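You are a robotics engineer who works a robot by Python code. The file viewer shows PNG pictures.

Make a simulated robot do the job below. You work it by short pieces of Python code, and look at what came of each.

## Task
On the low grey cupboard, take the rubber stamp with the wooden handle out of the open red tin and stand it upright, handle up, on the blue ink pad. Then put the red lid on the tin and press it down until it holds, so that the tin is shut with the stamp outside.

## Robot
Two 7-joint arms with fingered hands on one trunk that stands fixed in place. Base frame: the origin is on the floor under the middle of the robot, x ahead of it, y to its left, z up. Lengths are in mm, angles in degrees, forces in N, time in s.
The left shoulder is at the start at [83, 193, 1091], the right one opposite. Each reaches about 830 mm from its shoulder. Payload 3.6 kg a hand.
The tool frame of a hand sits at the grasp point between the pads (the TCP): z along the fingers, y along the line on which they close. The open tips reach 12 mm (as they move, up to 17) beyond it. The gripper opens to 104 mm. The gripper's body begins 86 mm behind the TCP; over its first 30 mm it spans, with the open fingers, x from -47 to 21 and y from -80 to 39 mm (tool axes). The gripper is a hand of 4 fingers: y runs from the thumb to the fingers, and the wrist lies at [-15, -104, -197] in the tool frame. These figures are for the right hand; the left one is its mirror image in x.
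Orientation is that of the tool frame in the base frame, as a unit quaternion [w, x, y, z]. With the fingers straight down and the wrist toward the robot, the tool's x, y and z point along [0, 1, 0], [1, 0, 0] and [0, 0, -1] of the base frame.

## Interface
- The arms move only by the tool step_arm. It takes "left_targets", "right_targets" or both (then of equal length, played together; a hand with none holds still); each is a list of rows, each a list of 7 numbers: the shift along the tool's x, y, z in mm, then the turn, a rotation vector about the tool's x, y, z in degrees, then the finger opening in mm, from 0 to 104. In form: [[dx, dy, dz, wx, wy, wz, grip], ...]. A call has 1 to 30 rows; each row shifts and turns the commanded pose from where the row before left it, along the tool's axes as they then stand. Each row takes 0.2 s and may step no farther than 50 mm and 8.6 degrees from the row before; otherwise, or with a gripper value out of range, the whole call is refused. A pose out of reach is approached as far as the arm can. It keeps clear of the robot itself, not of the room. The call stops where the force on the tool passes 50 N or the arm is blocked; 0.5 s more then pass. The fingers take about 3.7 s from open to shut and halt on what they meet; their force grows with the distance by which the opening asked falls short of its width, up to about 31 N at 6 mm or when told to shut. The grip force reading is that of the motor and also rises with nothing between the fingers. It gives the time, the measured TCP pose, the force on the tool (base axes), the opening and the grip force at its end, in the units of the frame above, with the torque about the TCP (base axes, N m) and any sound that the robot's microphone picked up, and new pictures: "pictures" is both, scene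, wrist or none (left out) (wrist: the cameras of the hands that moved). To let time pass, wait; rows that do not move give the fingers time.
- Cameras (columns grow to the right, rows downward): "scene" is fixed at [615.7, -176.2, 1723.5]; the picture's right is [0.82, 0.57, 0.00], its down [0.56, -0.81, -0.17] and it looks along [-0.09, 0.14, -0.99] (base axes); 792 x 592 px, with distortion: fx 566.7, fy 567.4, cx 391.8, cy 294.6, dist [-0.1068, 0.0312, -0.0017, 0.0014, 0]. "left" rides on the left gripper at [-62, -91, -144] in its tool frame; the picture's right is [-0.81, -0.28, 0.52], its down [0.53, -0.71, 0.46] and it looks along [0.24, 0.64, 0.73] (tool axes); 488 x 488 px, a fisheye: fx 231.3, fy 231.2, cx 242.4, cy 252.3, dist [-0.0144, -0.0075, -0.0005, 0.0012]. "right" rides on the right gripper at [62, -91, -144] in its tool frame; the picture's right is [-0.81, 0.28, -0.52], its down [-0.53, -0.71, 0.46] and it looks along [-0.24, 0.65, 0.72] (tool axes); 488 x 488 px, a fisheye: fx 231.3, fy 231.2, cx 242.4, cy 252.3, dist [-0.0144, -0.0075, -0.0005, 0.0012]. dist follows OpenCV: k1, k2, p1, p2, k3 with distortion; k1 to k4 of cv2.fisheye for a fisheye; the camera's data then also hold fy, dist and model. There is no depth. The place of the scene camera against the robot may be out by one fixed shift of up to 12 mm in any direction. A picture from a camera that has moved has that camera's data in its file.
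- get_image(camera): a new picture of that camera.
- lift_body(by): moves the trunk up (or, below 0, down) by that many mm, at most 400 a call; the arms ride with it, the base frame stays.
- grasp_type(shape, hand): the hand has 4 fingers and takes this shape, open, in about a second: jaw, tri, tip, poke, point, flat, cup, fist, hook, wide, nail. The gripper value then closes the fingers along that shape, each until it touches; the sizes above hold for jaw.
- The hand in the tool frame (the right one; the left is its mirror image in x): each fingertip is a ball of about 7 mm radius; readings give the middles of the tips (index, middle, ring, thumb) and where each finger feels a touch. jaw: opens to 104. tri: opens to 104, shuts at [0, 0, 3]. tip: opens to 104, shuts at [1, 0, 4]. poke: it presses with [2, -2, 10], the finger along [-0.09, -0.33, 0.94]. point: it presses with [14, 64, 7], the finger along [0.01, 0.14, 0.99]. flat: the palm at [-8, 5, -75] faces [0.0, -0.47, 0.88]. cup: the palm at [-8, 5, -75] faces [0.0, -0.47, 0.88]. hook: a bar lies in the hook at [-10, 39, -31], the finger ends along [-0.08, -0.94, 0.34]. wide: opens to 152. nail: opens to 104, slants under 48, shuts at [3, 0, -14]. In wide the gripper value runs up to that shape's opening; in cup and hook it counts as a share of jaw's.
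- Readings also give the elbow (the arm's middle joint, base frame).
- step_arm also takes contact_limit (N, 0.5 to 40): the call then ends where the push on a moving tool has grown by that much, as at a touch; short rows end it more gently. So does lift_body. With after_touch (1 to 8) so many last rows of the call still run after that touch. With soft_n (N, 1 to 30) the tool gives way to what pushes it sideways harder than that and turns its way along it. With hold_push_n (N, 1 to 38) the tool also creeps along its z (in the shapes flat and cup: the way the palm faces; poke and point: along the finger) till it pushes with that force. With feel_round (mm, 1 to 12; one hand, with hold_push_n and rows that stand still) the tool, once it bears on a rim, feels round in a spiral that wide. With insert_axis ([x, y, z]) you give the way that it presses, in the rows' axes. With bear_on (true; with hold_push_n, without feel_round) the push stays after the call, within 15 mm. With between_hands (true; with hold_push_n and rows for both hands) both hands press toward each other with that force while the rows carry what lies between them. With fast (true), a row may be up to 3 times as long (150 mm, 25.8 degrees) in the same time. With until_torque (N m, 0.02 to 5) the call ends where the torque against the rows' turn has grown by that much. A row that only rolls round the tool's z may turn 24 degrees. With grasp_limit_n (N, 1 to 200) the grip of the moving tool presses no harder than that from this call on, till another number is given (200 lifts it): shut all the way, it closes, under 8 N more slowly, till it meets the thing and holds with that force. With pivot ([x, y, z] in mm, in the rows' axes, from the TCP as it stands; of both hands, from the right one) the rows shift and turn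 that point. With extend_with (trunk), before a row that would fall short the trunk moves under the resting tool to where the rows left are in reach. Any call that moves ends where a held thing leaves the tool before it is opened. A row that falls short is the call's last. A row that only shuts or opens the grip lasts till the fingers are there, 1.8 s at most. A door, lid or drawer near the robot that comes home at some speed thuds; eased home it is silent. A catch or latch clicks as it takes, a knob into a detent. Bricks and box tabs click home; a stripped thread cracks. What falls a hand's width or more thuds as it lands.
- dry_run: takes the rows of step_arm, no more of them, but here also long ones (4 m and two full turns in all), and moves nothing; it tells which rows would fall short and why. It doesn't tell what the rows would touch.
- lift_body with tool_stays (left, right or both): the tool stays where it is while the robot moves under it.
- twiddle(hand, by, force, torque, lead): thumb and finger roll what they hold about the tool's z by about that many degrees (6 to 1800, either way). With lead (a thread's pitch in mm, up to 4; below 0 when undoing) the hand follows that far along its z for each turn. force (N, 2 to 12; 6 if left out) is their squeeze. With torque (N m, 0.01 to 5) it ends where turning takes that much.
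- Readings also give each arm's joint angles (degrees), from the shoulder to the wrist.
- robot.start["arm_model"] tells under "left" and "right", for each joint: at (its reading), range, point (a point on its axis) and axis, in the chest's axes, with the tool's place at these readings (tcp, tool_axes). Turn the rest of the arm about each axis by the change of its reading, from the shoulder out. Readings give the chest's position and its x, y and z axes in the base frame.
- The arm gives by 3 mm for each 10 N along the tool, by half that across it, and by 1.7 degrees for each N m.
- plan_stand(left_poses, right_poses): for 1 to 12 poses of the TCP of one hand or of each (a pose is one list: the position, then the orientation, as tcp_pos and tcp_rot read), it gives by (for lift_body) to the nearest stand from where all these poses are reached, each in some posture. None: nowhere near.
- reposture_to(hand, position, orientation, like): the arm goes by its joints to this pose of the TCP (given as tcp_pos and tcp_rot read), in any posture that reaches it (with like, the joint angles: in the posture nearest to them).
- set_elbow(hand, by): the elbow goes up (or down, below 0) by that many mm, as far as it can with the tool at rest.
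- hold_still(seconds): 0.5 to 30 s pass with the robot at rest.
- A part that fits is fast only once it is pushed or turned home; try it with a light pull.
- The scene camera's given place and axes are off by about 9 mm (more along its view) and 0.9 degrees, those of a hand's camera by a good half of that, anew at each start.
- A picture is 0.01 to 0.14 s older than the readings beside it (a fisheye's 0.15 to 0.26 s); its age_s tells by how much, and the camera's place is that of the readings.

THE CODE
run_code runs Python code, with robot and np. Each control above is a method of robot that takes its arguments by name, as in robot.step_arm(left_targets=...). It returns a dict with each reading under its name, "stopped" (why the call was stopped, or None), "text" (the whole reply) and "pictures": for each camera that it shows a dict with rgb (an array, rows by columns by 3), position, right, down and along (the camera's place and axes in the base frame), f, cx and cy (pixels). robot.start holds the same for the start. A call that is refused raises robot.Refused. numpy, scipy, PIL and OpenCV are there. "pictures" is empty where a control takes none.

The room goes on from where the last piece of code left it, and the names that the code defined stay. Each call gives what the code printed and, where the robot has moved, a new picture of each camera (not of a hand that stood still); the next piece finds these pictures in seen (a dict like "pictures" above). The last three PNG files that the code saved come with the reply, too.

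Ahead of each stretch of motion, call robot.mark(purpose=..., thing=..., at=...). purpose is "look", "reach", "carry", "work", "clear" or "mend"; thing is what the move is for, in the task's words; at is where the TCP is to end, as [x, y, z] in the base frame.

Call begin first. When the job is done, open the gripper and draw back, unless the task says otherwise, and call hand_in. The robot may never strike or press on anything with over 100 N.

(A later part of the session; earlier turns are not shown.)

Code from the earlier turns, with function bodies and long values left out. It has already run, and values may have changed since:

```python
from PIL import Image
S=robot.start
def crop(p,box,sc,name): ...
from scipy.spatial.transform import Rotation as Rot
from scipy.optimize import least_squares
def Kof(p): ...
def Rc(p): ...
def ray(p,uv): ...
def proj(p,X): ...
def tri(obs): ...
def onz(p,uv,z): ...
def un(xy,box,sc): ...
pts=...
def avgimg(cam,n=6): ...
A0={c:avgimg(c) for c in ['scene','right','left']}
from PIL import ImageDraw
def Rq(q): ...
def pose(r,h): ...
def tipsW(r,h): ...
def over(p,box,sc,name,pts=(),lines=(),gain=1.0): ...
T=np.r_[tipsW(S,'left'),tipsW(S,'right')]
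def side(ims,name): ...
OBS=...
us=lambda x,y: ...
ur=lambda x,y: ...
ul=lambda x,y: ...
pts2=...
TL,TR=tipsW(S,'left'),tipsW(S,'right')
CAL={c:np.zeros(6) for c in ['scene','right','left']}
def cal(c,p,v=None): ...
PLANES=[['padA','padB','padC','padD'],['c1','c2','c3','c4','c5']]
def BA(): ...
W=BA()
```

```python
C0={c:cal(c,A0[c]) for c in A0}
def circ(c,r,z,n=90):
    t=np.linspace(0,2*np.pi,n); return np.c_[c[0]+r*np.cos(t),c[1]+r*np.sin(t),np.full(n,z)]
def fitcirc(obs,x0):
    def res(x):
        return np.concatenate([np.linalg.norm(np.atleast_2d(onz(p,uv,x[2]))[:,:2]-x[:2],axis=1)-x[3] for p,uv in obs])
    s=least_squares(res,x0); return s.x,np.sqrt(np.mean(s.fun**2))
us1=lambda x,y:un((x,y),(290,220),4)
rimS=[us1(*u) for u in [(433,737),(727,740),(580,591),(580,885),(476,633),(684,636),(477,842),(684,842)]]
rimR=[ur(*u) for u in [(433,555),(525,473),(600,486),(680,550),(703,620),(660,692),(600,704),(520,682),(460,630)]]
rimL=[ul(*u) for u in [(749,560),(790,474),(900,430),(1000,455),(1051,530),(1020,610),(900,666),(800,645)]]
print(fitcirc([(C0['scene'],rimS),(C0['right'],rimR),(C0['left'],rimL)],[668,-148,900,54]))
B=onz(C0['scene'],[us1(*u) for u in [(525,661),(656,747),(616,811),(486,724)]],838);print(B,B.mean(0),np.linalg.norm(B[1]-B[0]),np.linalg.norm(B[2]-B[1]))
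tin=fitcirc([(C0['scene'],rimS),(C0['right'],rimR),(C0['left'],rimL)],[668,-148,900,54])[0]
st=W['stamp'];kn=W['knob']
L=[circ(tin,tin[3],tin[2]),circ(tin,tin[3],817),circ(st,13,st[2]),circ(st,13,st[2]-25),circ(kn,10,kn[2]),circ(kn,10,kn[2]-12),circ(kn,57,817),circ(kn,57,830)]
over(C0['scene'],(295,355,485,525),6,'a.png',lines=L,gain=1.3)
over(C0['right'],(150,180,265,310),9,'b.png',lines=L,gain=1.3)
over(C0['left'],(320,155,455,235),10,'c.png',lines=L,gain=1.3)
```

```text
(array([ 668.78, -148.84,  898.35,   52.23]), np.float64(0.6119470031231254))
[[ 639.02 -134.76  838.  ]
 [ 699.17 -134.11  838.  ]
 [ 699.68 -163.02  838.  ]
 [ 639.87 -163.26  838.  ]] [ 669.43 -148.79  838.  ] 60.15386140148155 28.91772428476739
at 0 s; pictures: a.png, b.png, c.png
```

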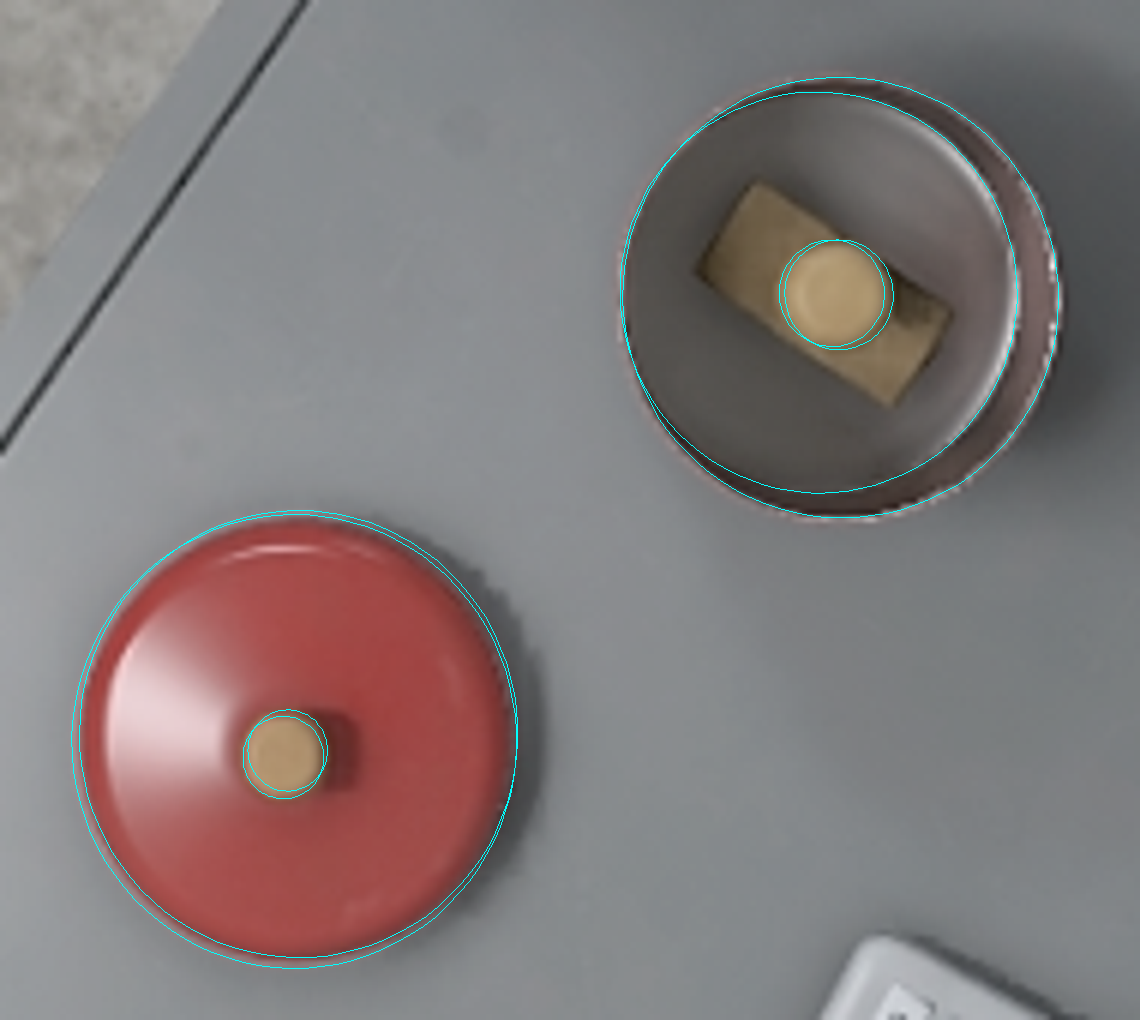

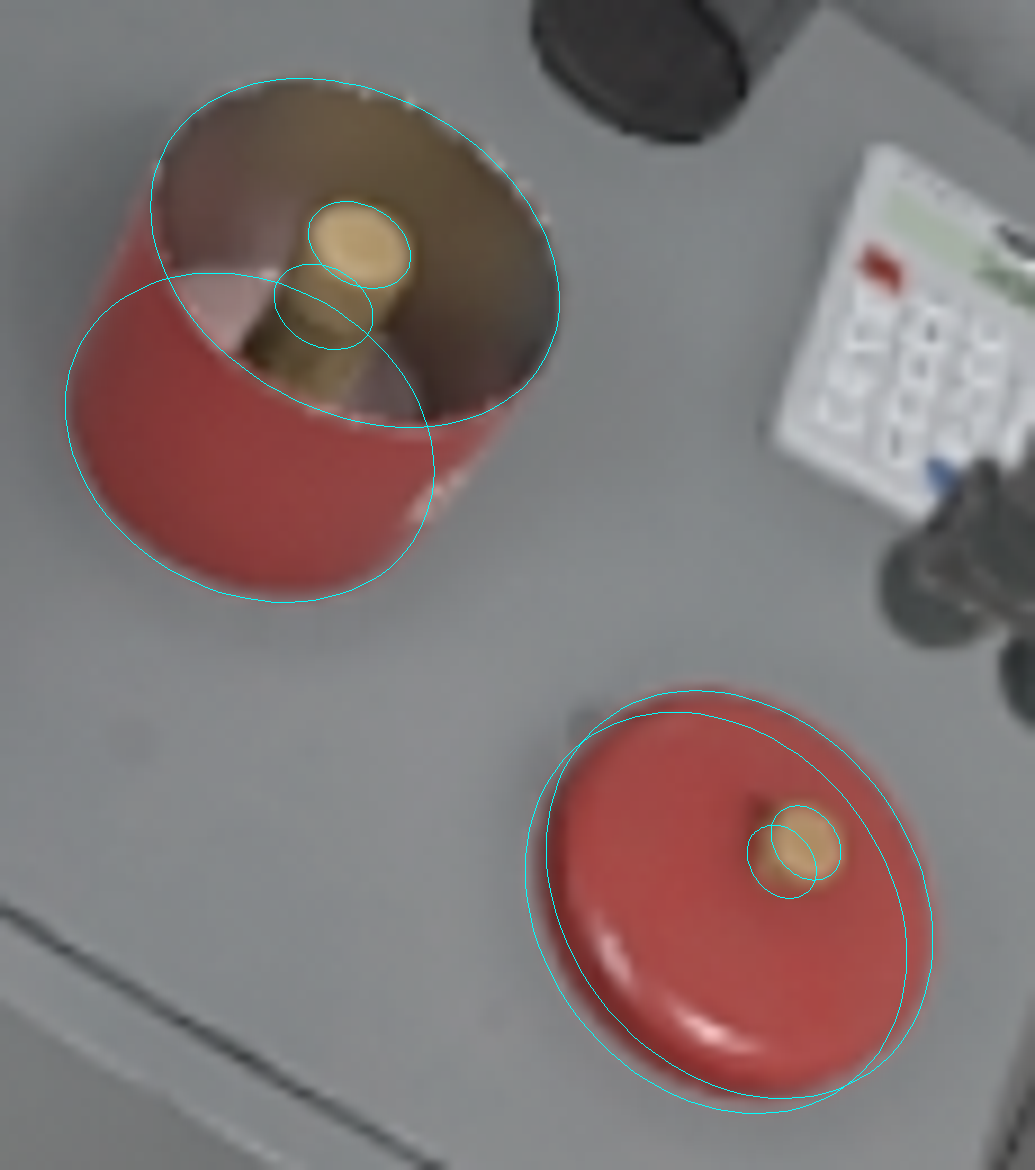

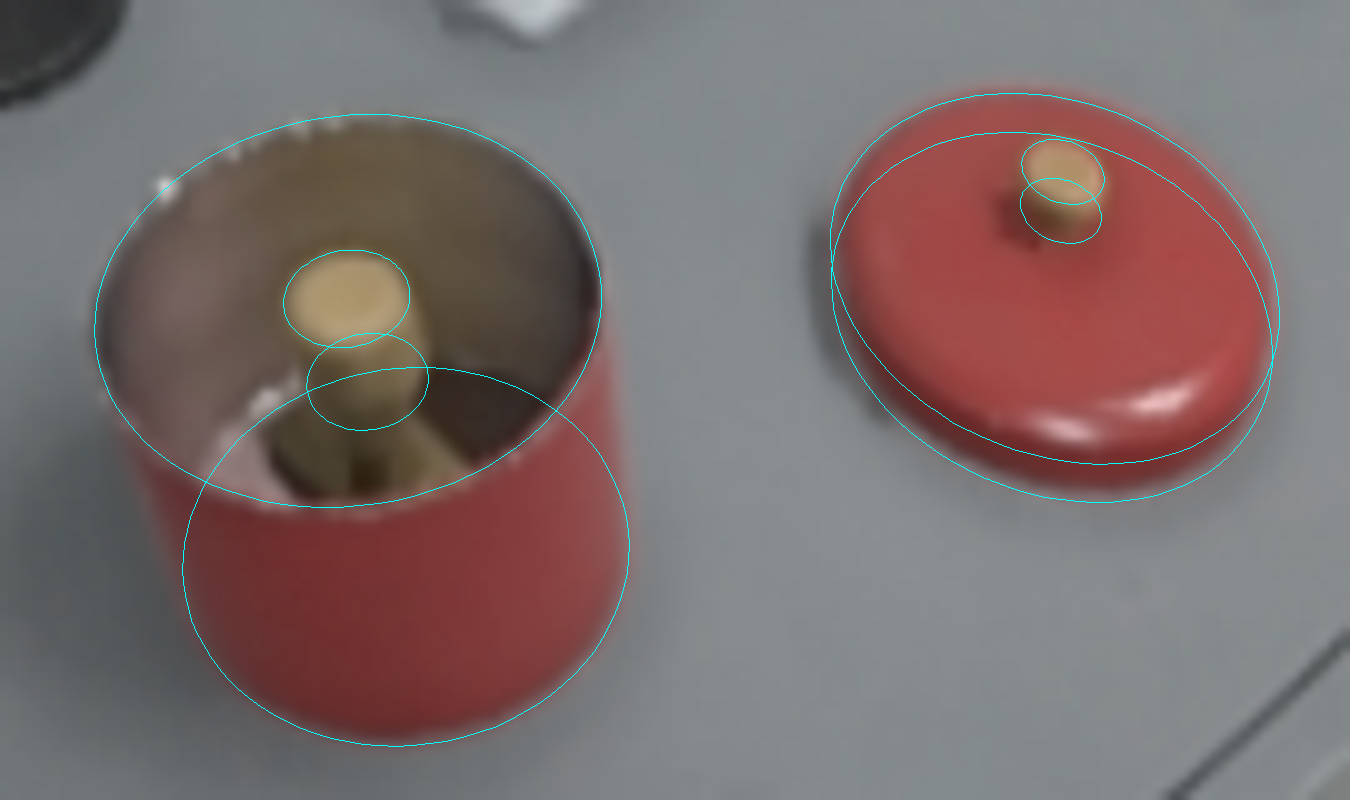

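```python
R0=np.array([[0,1,0],[1,0,0],[0,0,-1.]]).T
def Ry(yaw): return Rot.from_euler('z',yaw,degrees=True).as_matrix()@R0
def rows_from(p,R,poses):
    rows=[]
    for q,Q,g in poses:
        q=np.array(q,float)
        rows.append([*map(float,R.T@(q-p)),*map(float,np.degrees(Rot.from_matrix(R.T@Q).as_rotvec())),float(g)]); p,R=q,Q
    return rows
pad=np.mean([W['pad'+k] for k in 'ABCD'],0);print(pad)
for y in (-10,-20,-30):
    r=robot.dry_run(left_targets=rows_from(*pose(S,'left'),[([668,-149,960],Ry(y),50),([668,-149,886],Ry(y),50),([668,-149,1000],Ry(y),50),([588,44,990],Ry(y-11),50),([588,44,897],Ry(y-11),50),([560,90,1000],Ry(y-11),50)]))
    print(y,r['text'])
for y in (-15,0,15):
    r=robot.dry_run(right_targets=rows_from(*pose(S,'right'),[([620,-319,920],Ry(y),50),([620,-319,853],Ry(y),50),([620,-319,960],Ry(y),50),([668,-149,960],Ry(y),50),([668,-149,915],Ry(y),50)]))
    print(y,r['text'])
```

```text
[588.01  44.56 829.43]
-10 every row is in reach
left fingertips at the last pose, as now bent (base frame): [[611.0, 64.0, 997.0], [618.0, 79.0, 996.0], [625.0, 95.0, 1000.0], [504.0, 111.0, 998.0]]
-20 every row is in reach
left fingertips at the last pose, as now bent (base frame): [[606.0, 55.0, 997.0], [615.0, 69.0, 996.0], [625.0, 83.0, 1000.0], [508.0, 120.0, 998.0]]
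-30 every row is in reach
left fingertips at the last pose, as now bent (base frame): [[599.0, 47.0, 997.0], [611.0, 60.0, 996.0], [623.0, 72.0, 1000.0], [514.0, 129.0, 998.0]]
-15 every row is in reach
right fingertips at the last pose, as now bent (base frame): [[725.0, -158.0, 911.0], [721.0, -175.0, 910.0], [717.0, -191.0, 914.0], [610.0, -134.0, 912.0]]
0 every row is in reach
right fingertips at the last pose, as now bent (base frame): [[725.0, -143.0, 911.0], [726.0, -160.0, 910.0], [726.0, -177.0, 914.0], [608.0, -149.0, 912.0]]
15 every row is in reach
right fingertips at the last pose, as now bent (base frame): [[721.0, -128.0, 911.0], [727.0, -144.0, 910.0], [731.0, -161.0, 914.0], [610.0, -164.0, 912.0]]
at 0 s; pictures: scene
```

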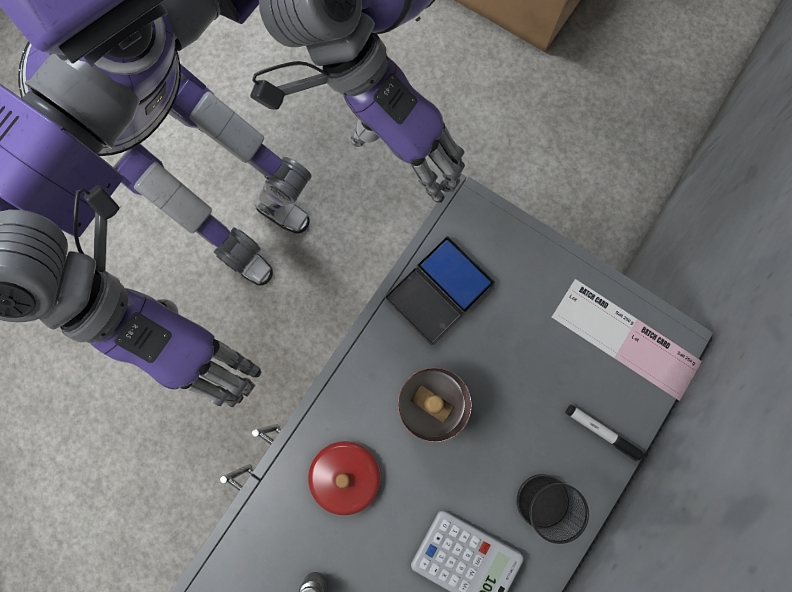

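```python
from math import comb
def path(p,R,ctrl,Q,g,step=32,nmin=3):
    P=np.array([p]+[np.array(c,float) for c in ctrl]); n=len(P)-1; t=np.linspace(0,1,400)
    Bz=sum(comb(n,i)*((1-t)**(n-i)*t**i)[:,None]*P[i] for i in range(n+1))
    s=np.r_[0,np.cumsum(np.linalg.norm(np.diff(Bz,axis=0),axis=1))]
    rv=Rot.from_matrix(R.T@Q).as_rotvec()
    N=int(max(nmin,np.ceil(s[-1]*1.35/step),np.ceil(np.degrees(np.linalg.norm(rv))*1.35/8)))
    out=[]
    for k in range(1,N+1):
        u=k/N; e=0.4*u+0.6*(1-np.cos(np.pi*u))/2
        out.append((np.array([np.interp(e*s[-1],s,Bz[:,j]) for j in range(3)]),R@Rot.from_rotvec(rv*e).as_matrix(),g(u) if callable(g) else g))
    return out
last=S
def go(h,ctrl,Q,g,step=32,nmin=3,**kw):
    global last
    p,R=pose(last,h); rows=rows_from(p,R,path(p,R,ctrl,Q,g,step,nmin))
    last=robot.step_arm(**{h+'_targets':rows},**kw); return last
def show(r,h):
    print('stopped:',r['stopped'])
    o='right' if h=='left' else 'left'
    print('\n'.join(l for l in r['text'].split('\n') if not l.startswith(o) and not l.startswith('chest axes') and not l.startswith('trunk')))
robot.mark(purpose='reach',thing='rubber stamp with the wooden handle',at=[668,-149,888])
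last=robot.grasp_type(shape='tri',hand='left'); show(last,'left')
go('left',[[640,-120,1060],[668,-149,950]],Ry(-15),46,step=42); show(last,'left')
```

```text
stopped: None
clock: 0.9
left_tcp_pos: [470.7, 55.4, 1093.6]
left_tcp_rot: [0.0, 0.707, 0.707, 0.0]
left_wrist_force: [-0.8, 0.1, 0.7]
left_moment: [-0.03, -0.02, 0.02]
left_finger_gap: 101.8
left_grasp_force: 0.1
left_shape: tri
left_fingertips: [[-9.2, 58.2, 3.6], [8.1, 58.6, 3.7], [24.7, -8.1, -50.3], [-0.4, -59.1, 1.9]]
left_joint angles: [134.0, 30.2, -61.5, 116.3, 75.1, -112.2, 77.5]
left_elbow: [357.4, 326.6, 1156.4]
chest position: [67.5, -0.2, 1101.2]
stopped: None
clock: 3.6
left_tcp_pos: [668.0, -148.6, 951.1]
left_tcp_rot: [-0.001, 0.794, 0.608, -0.001]
left_wrist_force: [0.2, -0.1, 0.4]
left_moment: [0.0, 0.0, -0.04]
left_finger_gap: 45.9
left_grasp_force: 0.0
left_shape: tri
left_fingertips: [[-8.0, 29.6, 3.1], [9.5, 29.3, 4.5], [24.6, -7.7, -55.1], [0.2, -30.1, 2.5]]
left_joint angles: [128.6, -9.7, -86.8, 45.2, 67.6, -67.5, 43.9]
left_elbow: [385.0, 111.4, 1121.8]
left joints allow a turn about the tool's z of: [40.0, -20.0]
chest position: [67.5, -0.3, 1101.0]
at 4 s; pictures: scene, left
```

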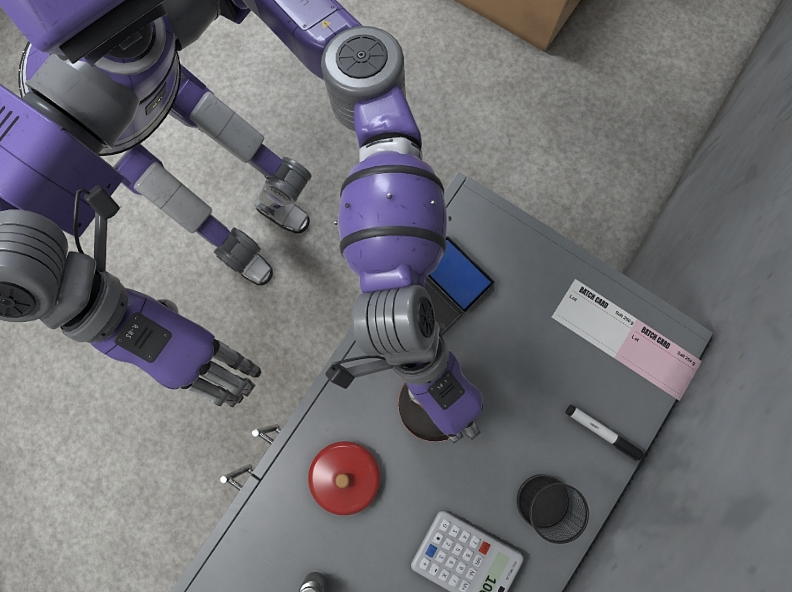

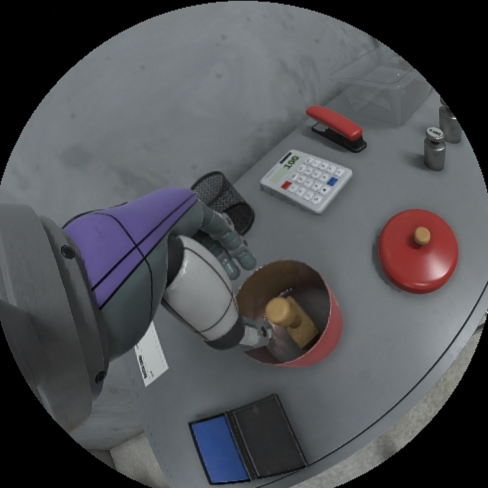

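```python
S1=last
A1={c:avgimg(c,4) for c in ['scene','right','left']}
C1={c:cal(c,A1[c]) for c in A1}
T=tipsW(last,'left')
over(C1['left'],(215,225,355,375),8,'a.png',pts=list(T)+[W['stamp']],lines=L[:4],gain=1.3)
over(C1['left'],(255,140,470,300),6,'b.png',pts=[W[k] for k in ['knob','red','blue']],gain=1.2)
over(C1['left'],(125,350,315,488),7,'c.png',pts=list(W.values()),gain=1.2)
```

```text
at 4 s; pictures: a.png, b.png, c.png
```

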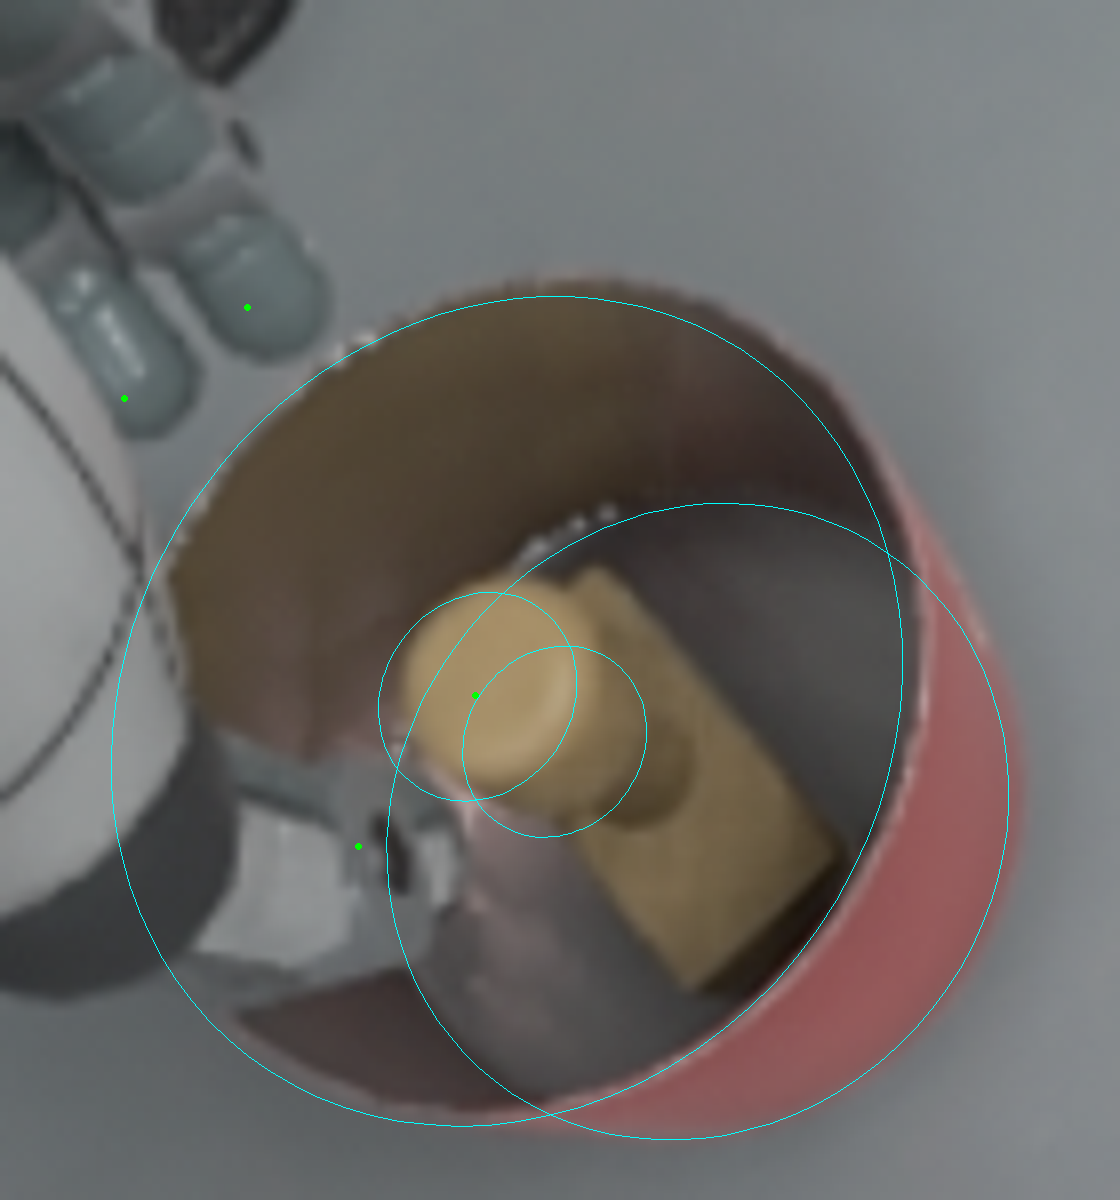

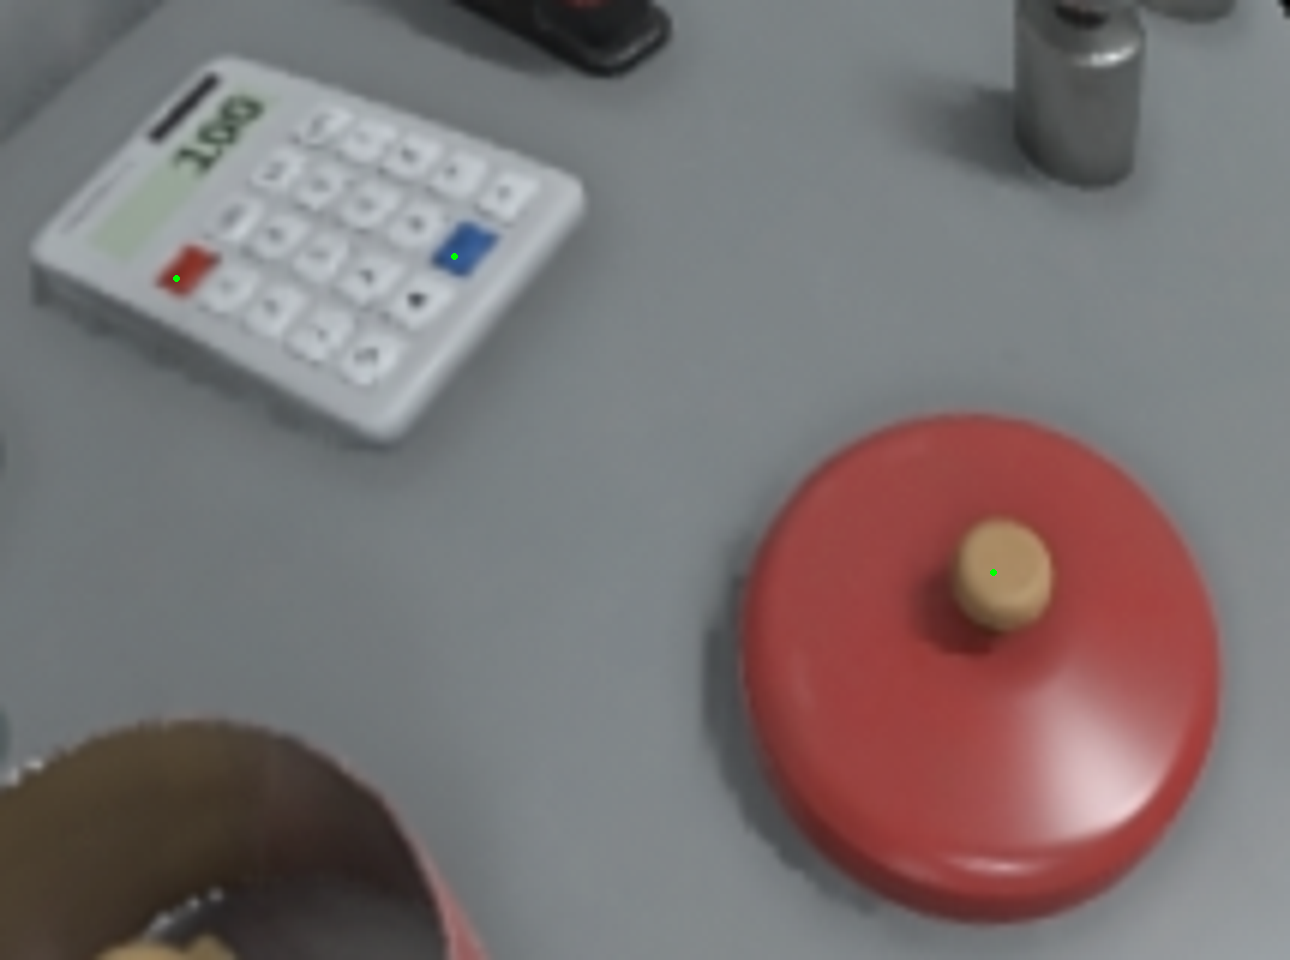

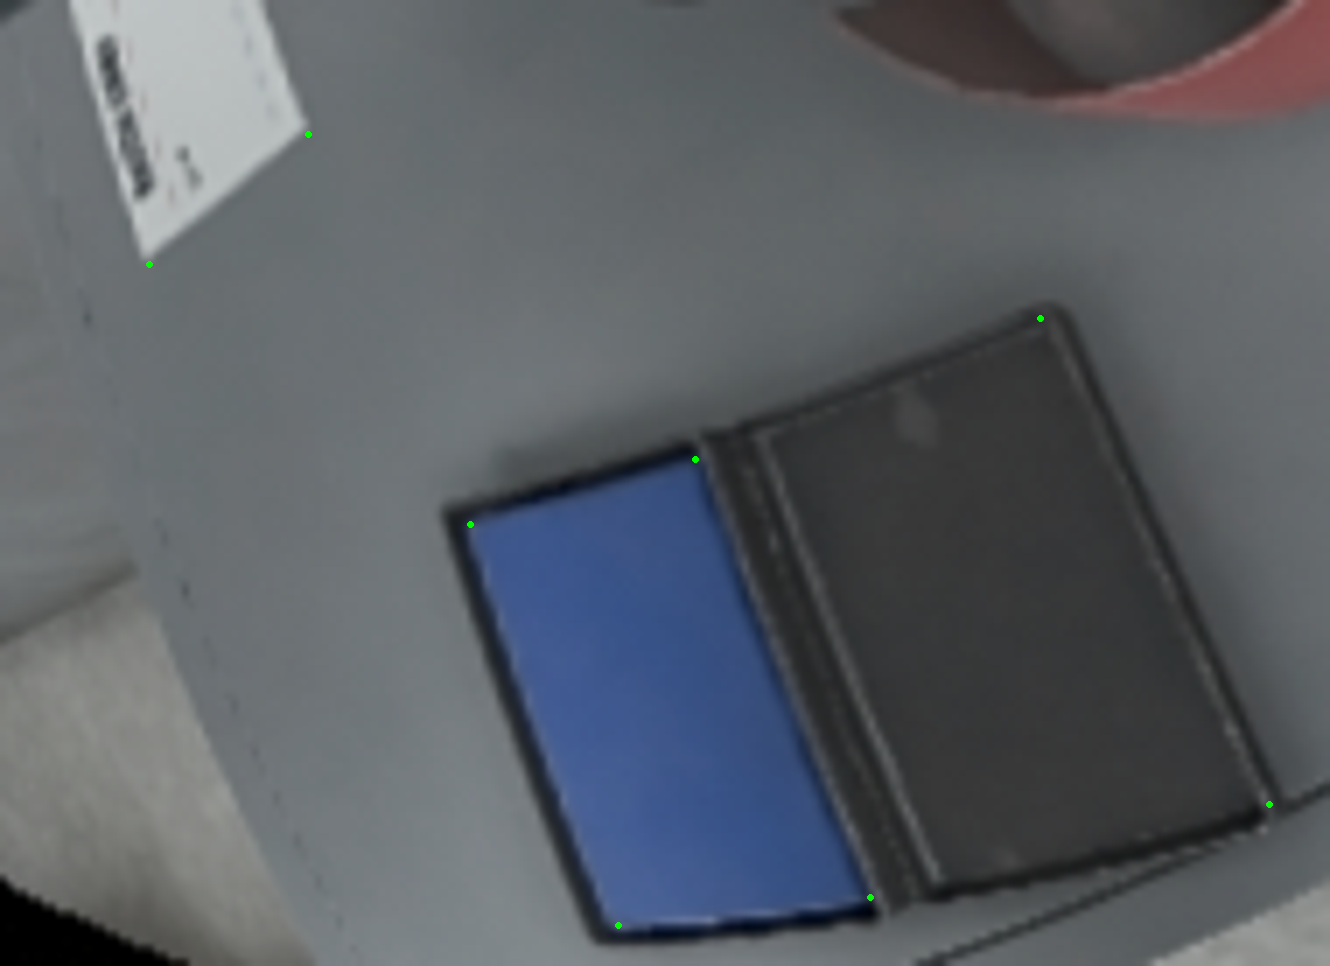

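```python
ua=lambda x,y:un((x,y),(215,225),8); ub=lambda x,y:un((x,y),(255,140),6); uc=lambda x,y:un((x,y),(125,350),7)
for k,u in {'stamp':ua(492,674),'knob':ub(1008,563),'red':ub(188,269),'blue':ub(466,248),'c1':uc(146,261),'c2':uc(309,129),'padA':uc(617,926),'padB':uc(470,525),'padC':uc(697,457),'padD':uc(871,903)}.items():
    OBS.append(('left',A1['left'],k,u,0.5))
for k,a,b in [('bl1',us1(525,661),ua(690,992)),('bl2',us1(486,724),ua(838,856)),('bl3',us1(616,811),ua(598,562))]:
    OBS+=[('scene',A0['scene'],k,a,0.5),('left',A1['left'],k,b,0.5)]
for X,u in zip(T,[ua(268,297),ua(143,378)]): OBS.append(('left',A1['left'],X,u,1.5))
W=BA()
C0={c:cal(c,A0[c]) for c in A0};C1={c:cal(c,A1[c]) for c in A1}
rimL1=[ua(*u) for u in [(182,538),(225,462),(362,340),(470,292),(590,277),(700,298),(820,375),(900,500),(927,620),(918,740),(880,850),(820,940),(720,1035),(600,1097),(470,1115),(340,1085),(230,1020)]]
tin,e=fitcirc([(C0['scene'],rimS),(C0['right'],rimR),(C0['left'],rimL),(C1['left'],rimL1)],[668,-148,900,54]);print(tin,e)
over(C1['right'],(130,110,270,260),8,'a.png',pts=list(T)+[W['stamp']],lines=[circ(tin,tin[3],tin[2])],gain=1.3)
```

```text
scene [-0.07 -5.86 -2.32  0.53 -0.02  1.  ] [3.83 3.86 2.36 0.26 0.28 0.13]
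right [-0.39 -1.67 -6.81  0.26  0.31  0.26] [1.31 1.13 1.7  0.14 0.17 0.16]
left [-5.03  3.23  2.11  0.39  0.07  0.15] [0.8  0.8  1.71 0.14 0.13 0.12]
bl1 [ 638.82 -135.41  842.49] [1.62 1.01 4.05]
bl2 [ 639.52 -163.35  841.04] [1.69 0.9  4.59]
bl3 [ 699.53 -165.25  842.41] [1.88 0.91 3.28]
blue [ 789.01 -336.35  832.22] [2.16 1.28 2.73]
c1 [758.94 151.49 815.79] [2.02 1.57 2.12]
c2 [758.13  73.93 815.82] [1.93 1.36 2.12]
c3 [879.28  75.07 815.74] [2.35 1.49 2.13]
c4 [1005.45   73.92  815.77] [2.86 1.65 2.14]
c5 [1006.65  150.33  815.72] [2.93 1.85 2.14]
coverE [515.32 -49.33 819.6 ] [1.88 1.49 4.29]
coverF [618.09 -71.83 825.77] [2.11 1.45 3.9 ]
cuptop [ 897.27 -181.48  910.98] [2.71 1.35 3.16]
knob [ 618.36 -320.47  860.59] [1.44 1.03 2.39]
padA [546.34  85.51 828.94] [1.53 1.22 1.79]
padB [644.66  65.22 828.99] [1.65 1.21 1.79]
padC [631.98   3.72 828.96] [1.56 1.08 1.79]
padD [533.44  24.58 828.96] [1.45 1.09 1.79]
red [ 854.08 -287.89  835.59] [2.39 1.12 2.58]
stamp [ 668.83 -150.01  898.16] [1.51 0.78 1.99]
rms 0.5667593779001469 max 1.8153278056357731
[ 669.11 -149.91  898.19   52.52] 0.6301609231410821
at 4 s; pictures: a.png
```

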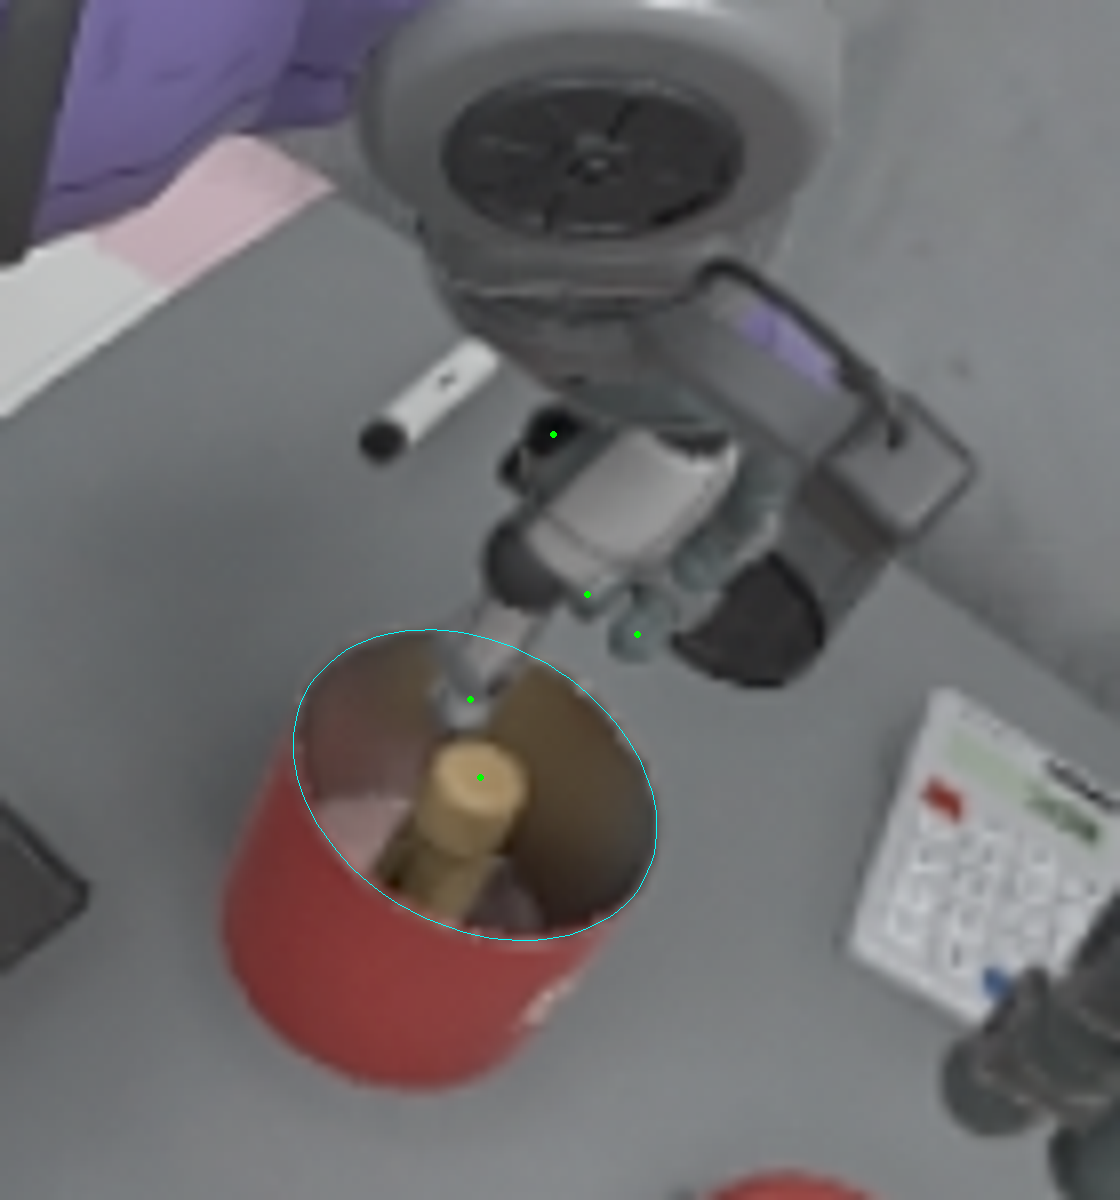

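```python
go('left',[[668,-149.9,888.5]],Ry(-15),42,step=18)
print(last['stopped'],last['left_tcp_pos'],last['left_wrist_force'])
if not last['stopped'] and np.linalg.norm(last['left_wrist_force'])<3:
    last=robot.step_arm(left_targets=[[0,0,0,0,0,0,0]],grasp_limit_n=16)
show(last,'left')
A2={c:avgimg(c,3) for c in ['right','left']};C2={c:cal(c,A2[c]) for c in A2};S2=last
over(C2['left'],(190,215,350,385),6,'a.png',pts=list(tipsW(last,'left'))+[W[k] for k in ['stamp','bl1','bl2','bl3']],lines=[circ(tin,tin[3],tin[2])],gain=1.3)
over(C2['right'],(140,150,240,260),8,'b.png',pts=list(tipsW(last,'left'))+[W['stamp']],lines=[circ(tin,tin[3],tin[2])],gain=1.3)
```

```text
None [667.0, -150.3, 886.5] [0.9, -0.3, 0.7]
stopped: None
clock: 6.9
left_tcp_pos: [667.1, -150.1, 886.4]
left_tcp_rot: [-0.001, 0.793, 0.609, -0.001]
left_wrist_force: [0.2, -0.6, 0.4]
left_mean force: [-0.1, -0.01, -0.07]
left_moment: [0.0, 0.01, 0.01]
left_finger_gap: 19.3
left_grasp_force: 11.4
left_shape: tri
left_fingertips: [[-7.9, 16.8, 4.1], [8.9, 15.7, 3.6], [24.7, -6.9, -59.4], [-1.1, -19.2, 3.7]]
left_touch: [[-7.0, 11.0, 2.3], [6.9, 11.9, 3.5], -, [0.2, -12.6, 3.2]]
left_joint angles: [123.1, -9.1, -91.4, 47.1, 64.4, -62.2, 48.1]
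left_elbow: [385.0, 112.6, 1090.0]
left joints allow a turn about the tool's z of: [40.0, -20.0]
chest position: [67.6, -0.2, 1101.0]
at 7 s; pictures: scene, left, a.png, b.png
```

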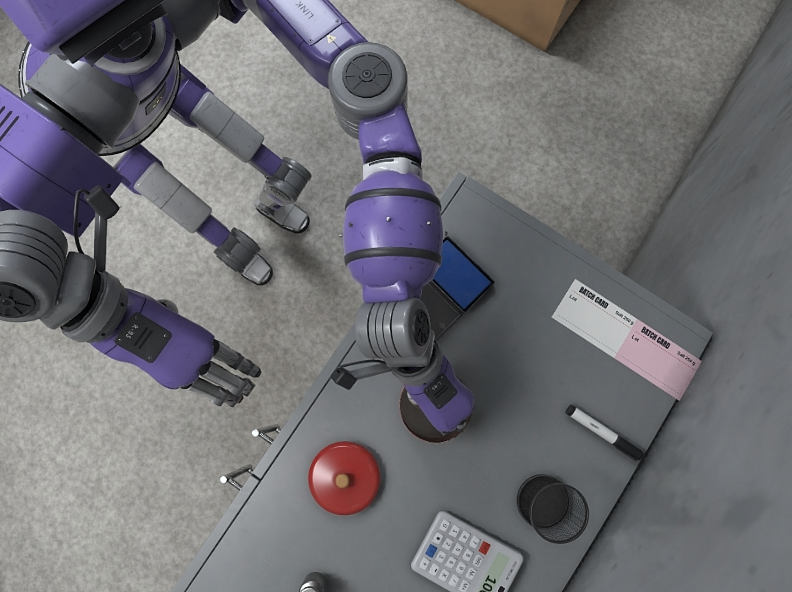

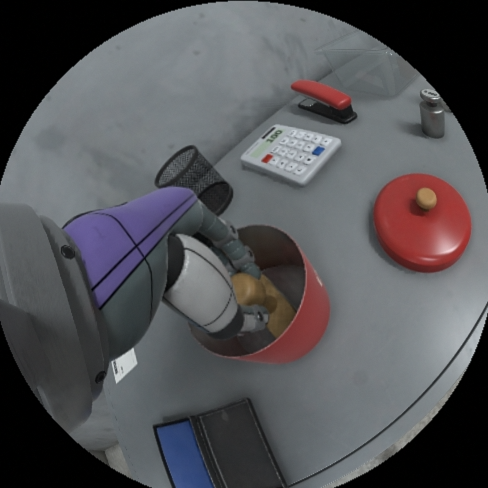

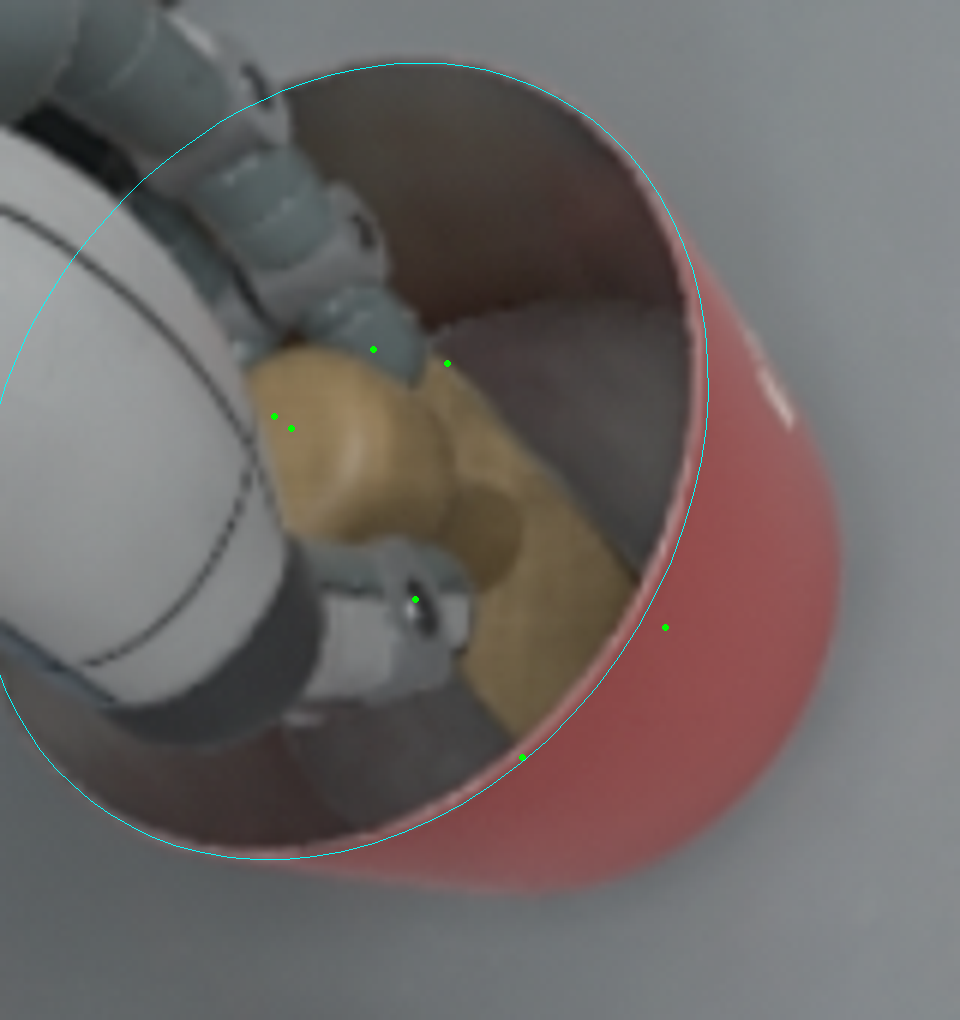

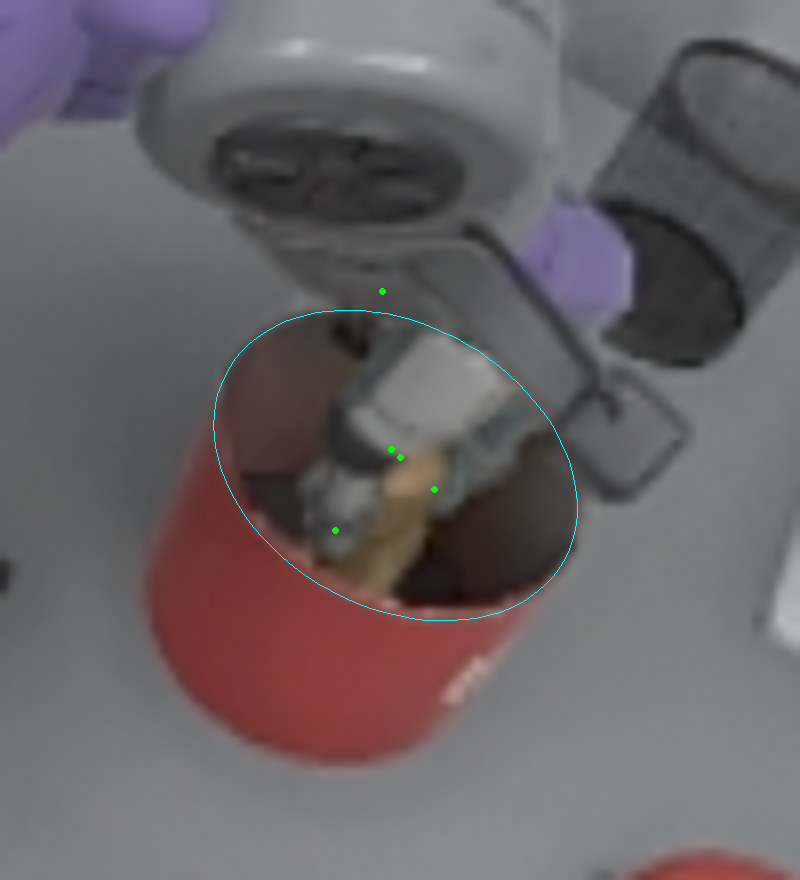

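```python
pad=np.mean([W['pad'+k] for k in 'ABCD'],0);print(pad)
p,R=pose(last,'left')
ctrl=[[p[0],p[1],980],[p[0],p[1],1020],[p[0],p[1],1050],[p[0],p[1],1060],[pad[0],pad[1],1040],[pad[0],pad[1],980],[pad[0],pad[1],914]]
PP=path(p,R,ctrl,Ry(-26),0,step=34)
ok=True
for q,_,_ in PP:
    d=np.linalg.norm(q[:2]-p[:2]); 
    if 8<d<100 and q[2]-70<908: ok=False
print(np.array([q for q,_,_ in PP]),ok)
if ok:
    robot.mark(purpose='carry',thing='rubber stamp to the blue ink pad',at=[float(pad[0]),float(pad[1]),897])
    go('left',ctrl,Ry(-26),0,step=34); show(last,'left')
    A3={c:avgimg(c,4) for c in ['scene','right','left']};C3={c:cal(c,A3[c]) for c in A3};S3=last
    over(C3['left'],(190,215,350,385),6,'a.png',pts=[pad],gain=1.3)
    over(C3['right'],(55,140,225,260),7,'b.png',pts=list(tipsW(last,'left'))+[pad],lines=[circ(tin,tin[3],tin[2])],gain=1.3)
```

```text
[589.11  44.76 828.96]
[[ 667.1  -150.1   898.04]
 [ 667.1  -150.1   913.77]
 [ 667.09 -150.09  933.36]
 [ 667.05 -149.97  956.49]
 [ 666.72 -149.14  982.67]
 [ 664.76 -144.26 1010.77]
 [ 656.99 -124.84 1031.76]
 [ 645.42  -95.94 1036.54]
 [ 633.59  -66.37 1033.16]
 [ 622.2   -37.93 1025.17]
 [ 611.72  -11.74 1013.5 ]
 [ 602.67   10.88  998.42]
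 [ 595.71   28.27  980.21]
 [ 591.43   38.94  960.23]
 [ 589.61   43.5   941.31]
 [ 589.15   44.66  925.64]
 [ 589.11   44.76  914.  ]] True
stopped: None
clock: 10.9
left_tcp_pos: [588.9, 44.4, 915.2]
left_tcp_rot: [0.001, 0.848, 0.531, 0.0]
left_wrist_force: [0.7, 0.7, -0.1]
left_moment: [0.02, 0.01, 0.03]
left_finger_gap: 18.9
left_grasp_force: 15.6
left_shape: tri
left_fingertips: [[-8.4, 15.6, 3.2], [10.4, 15.0, 4.7], [26.3, -3.9, -66.3], [0.2, -17.8, 2.7]]
left_touch: [[-6.8, 10.8, 1.8], [8.3, 11.3, 3.0], -, [0.0, -14.0, 3.6]]
left_joint angles: [122.3, 35.8, -86.0, 100.9, 65.2, -65.4, 43.9]
left_elbow: [352.4, 351.2, 1092.2]
left joints allow a turn about the tool's z of: [110.0, -140.0]
chest position: [66.0, -0.3, 1106.2]
at 11 s; pictures: scene, left, a.png, b.png
```

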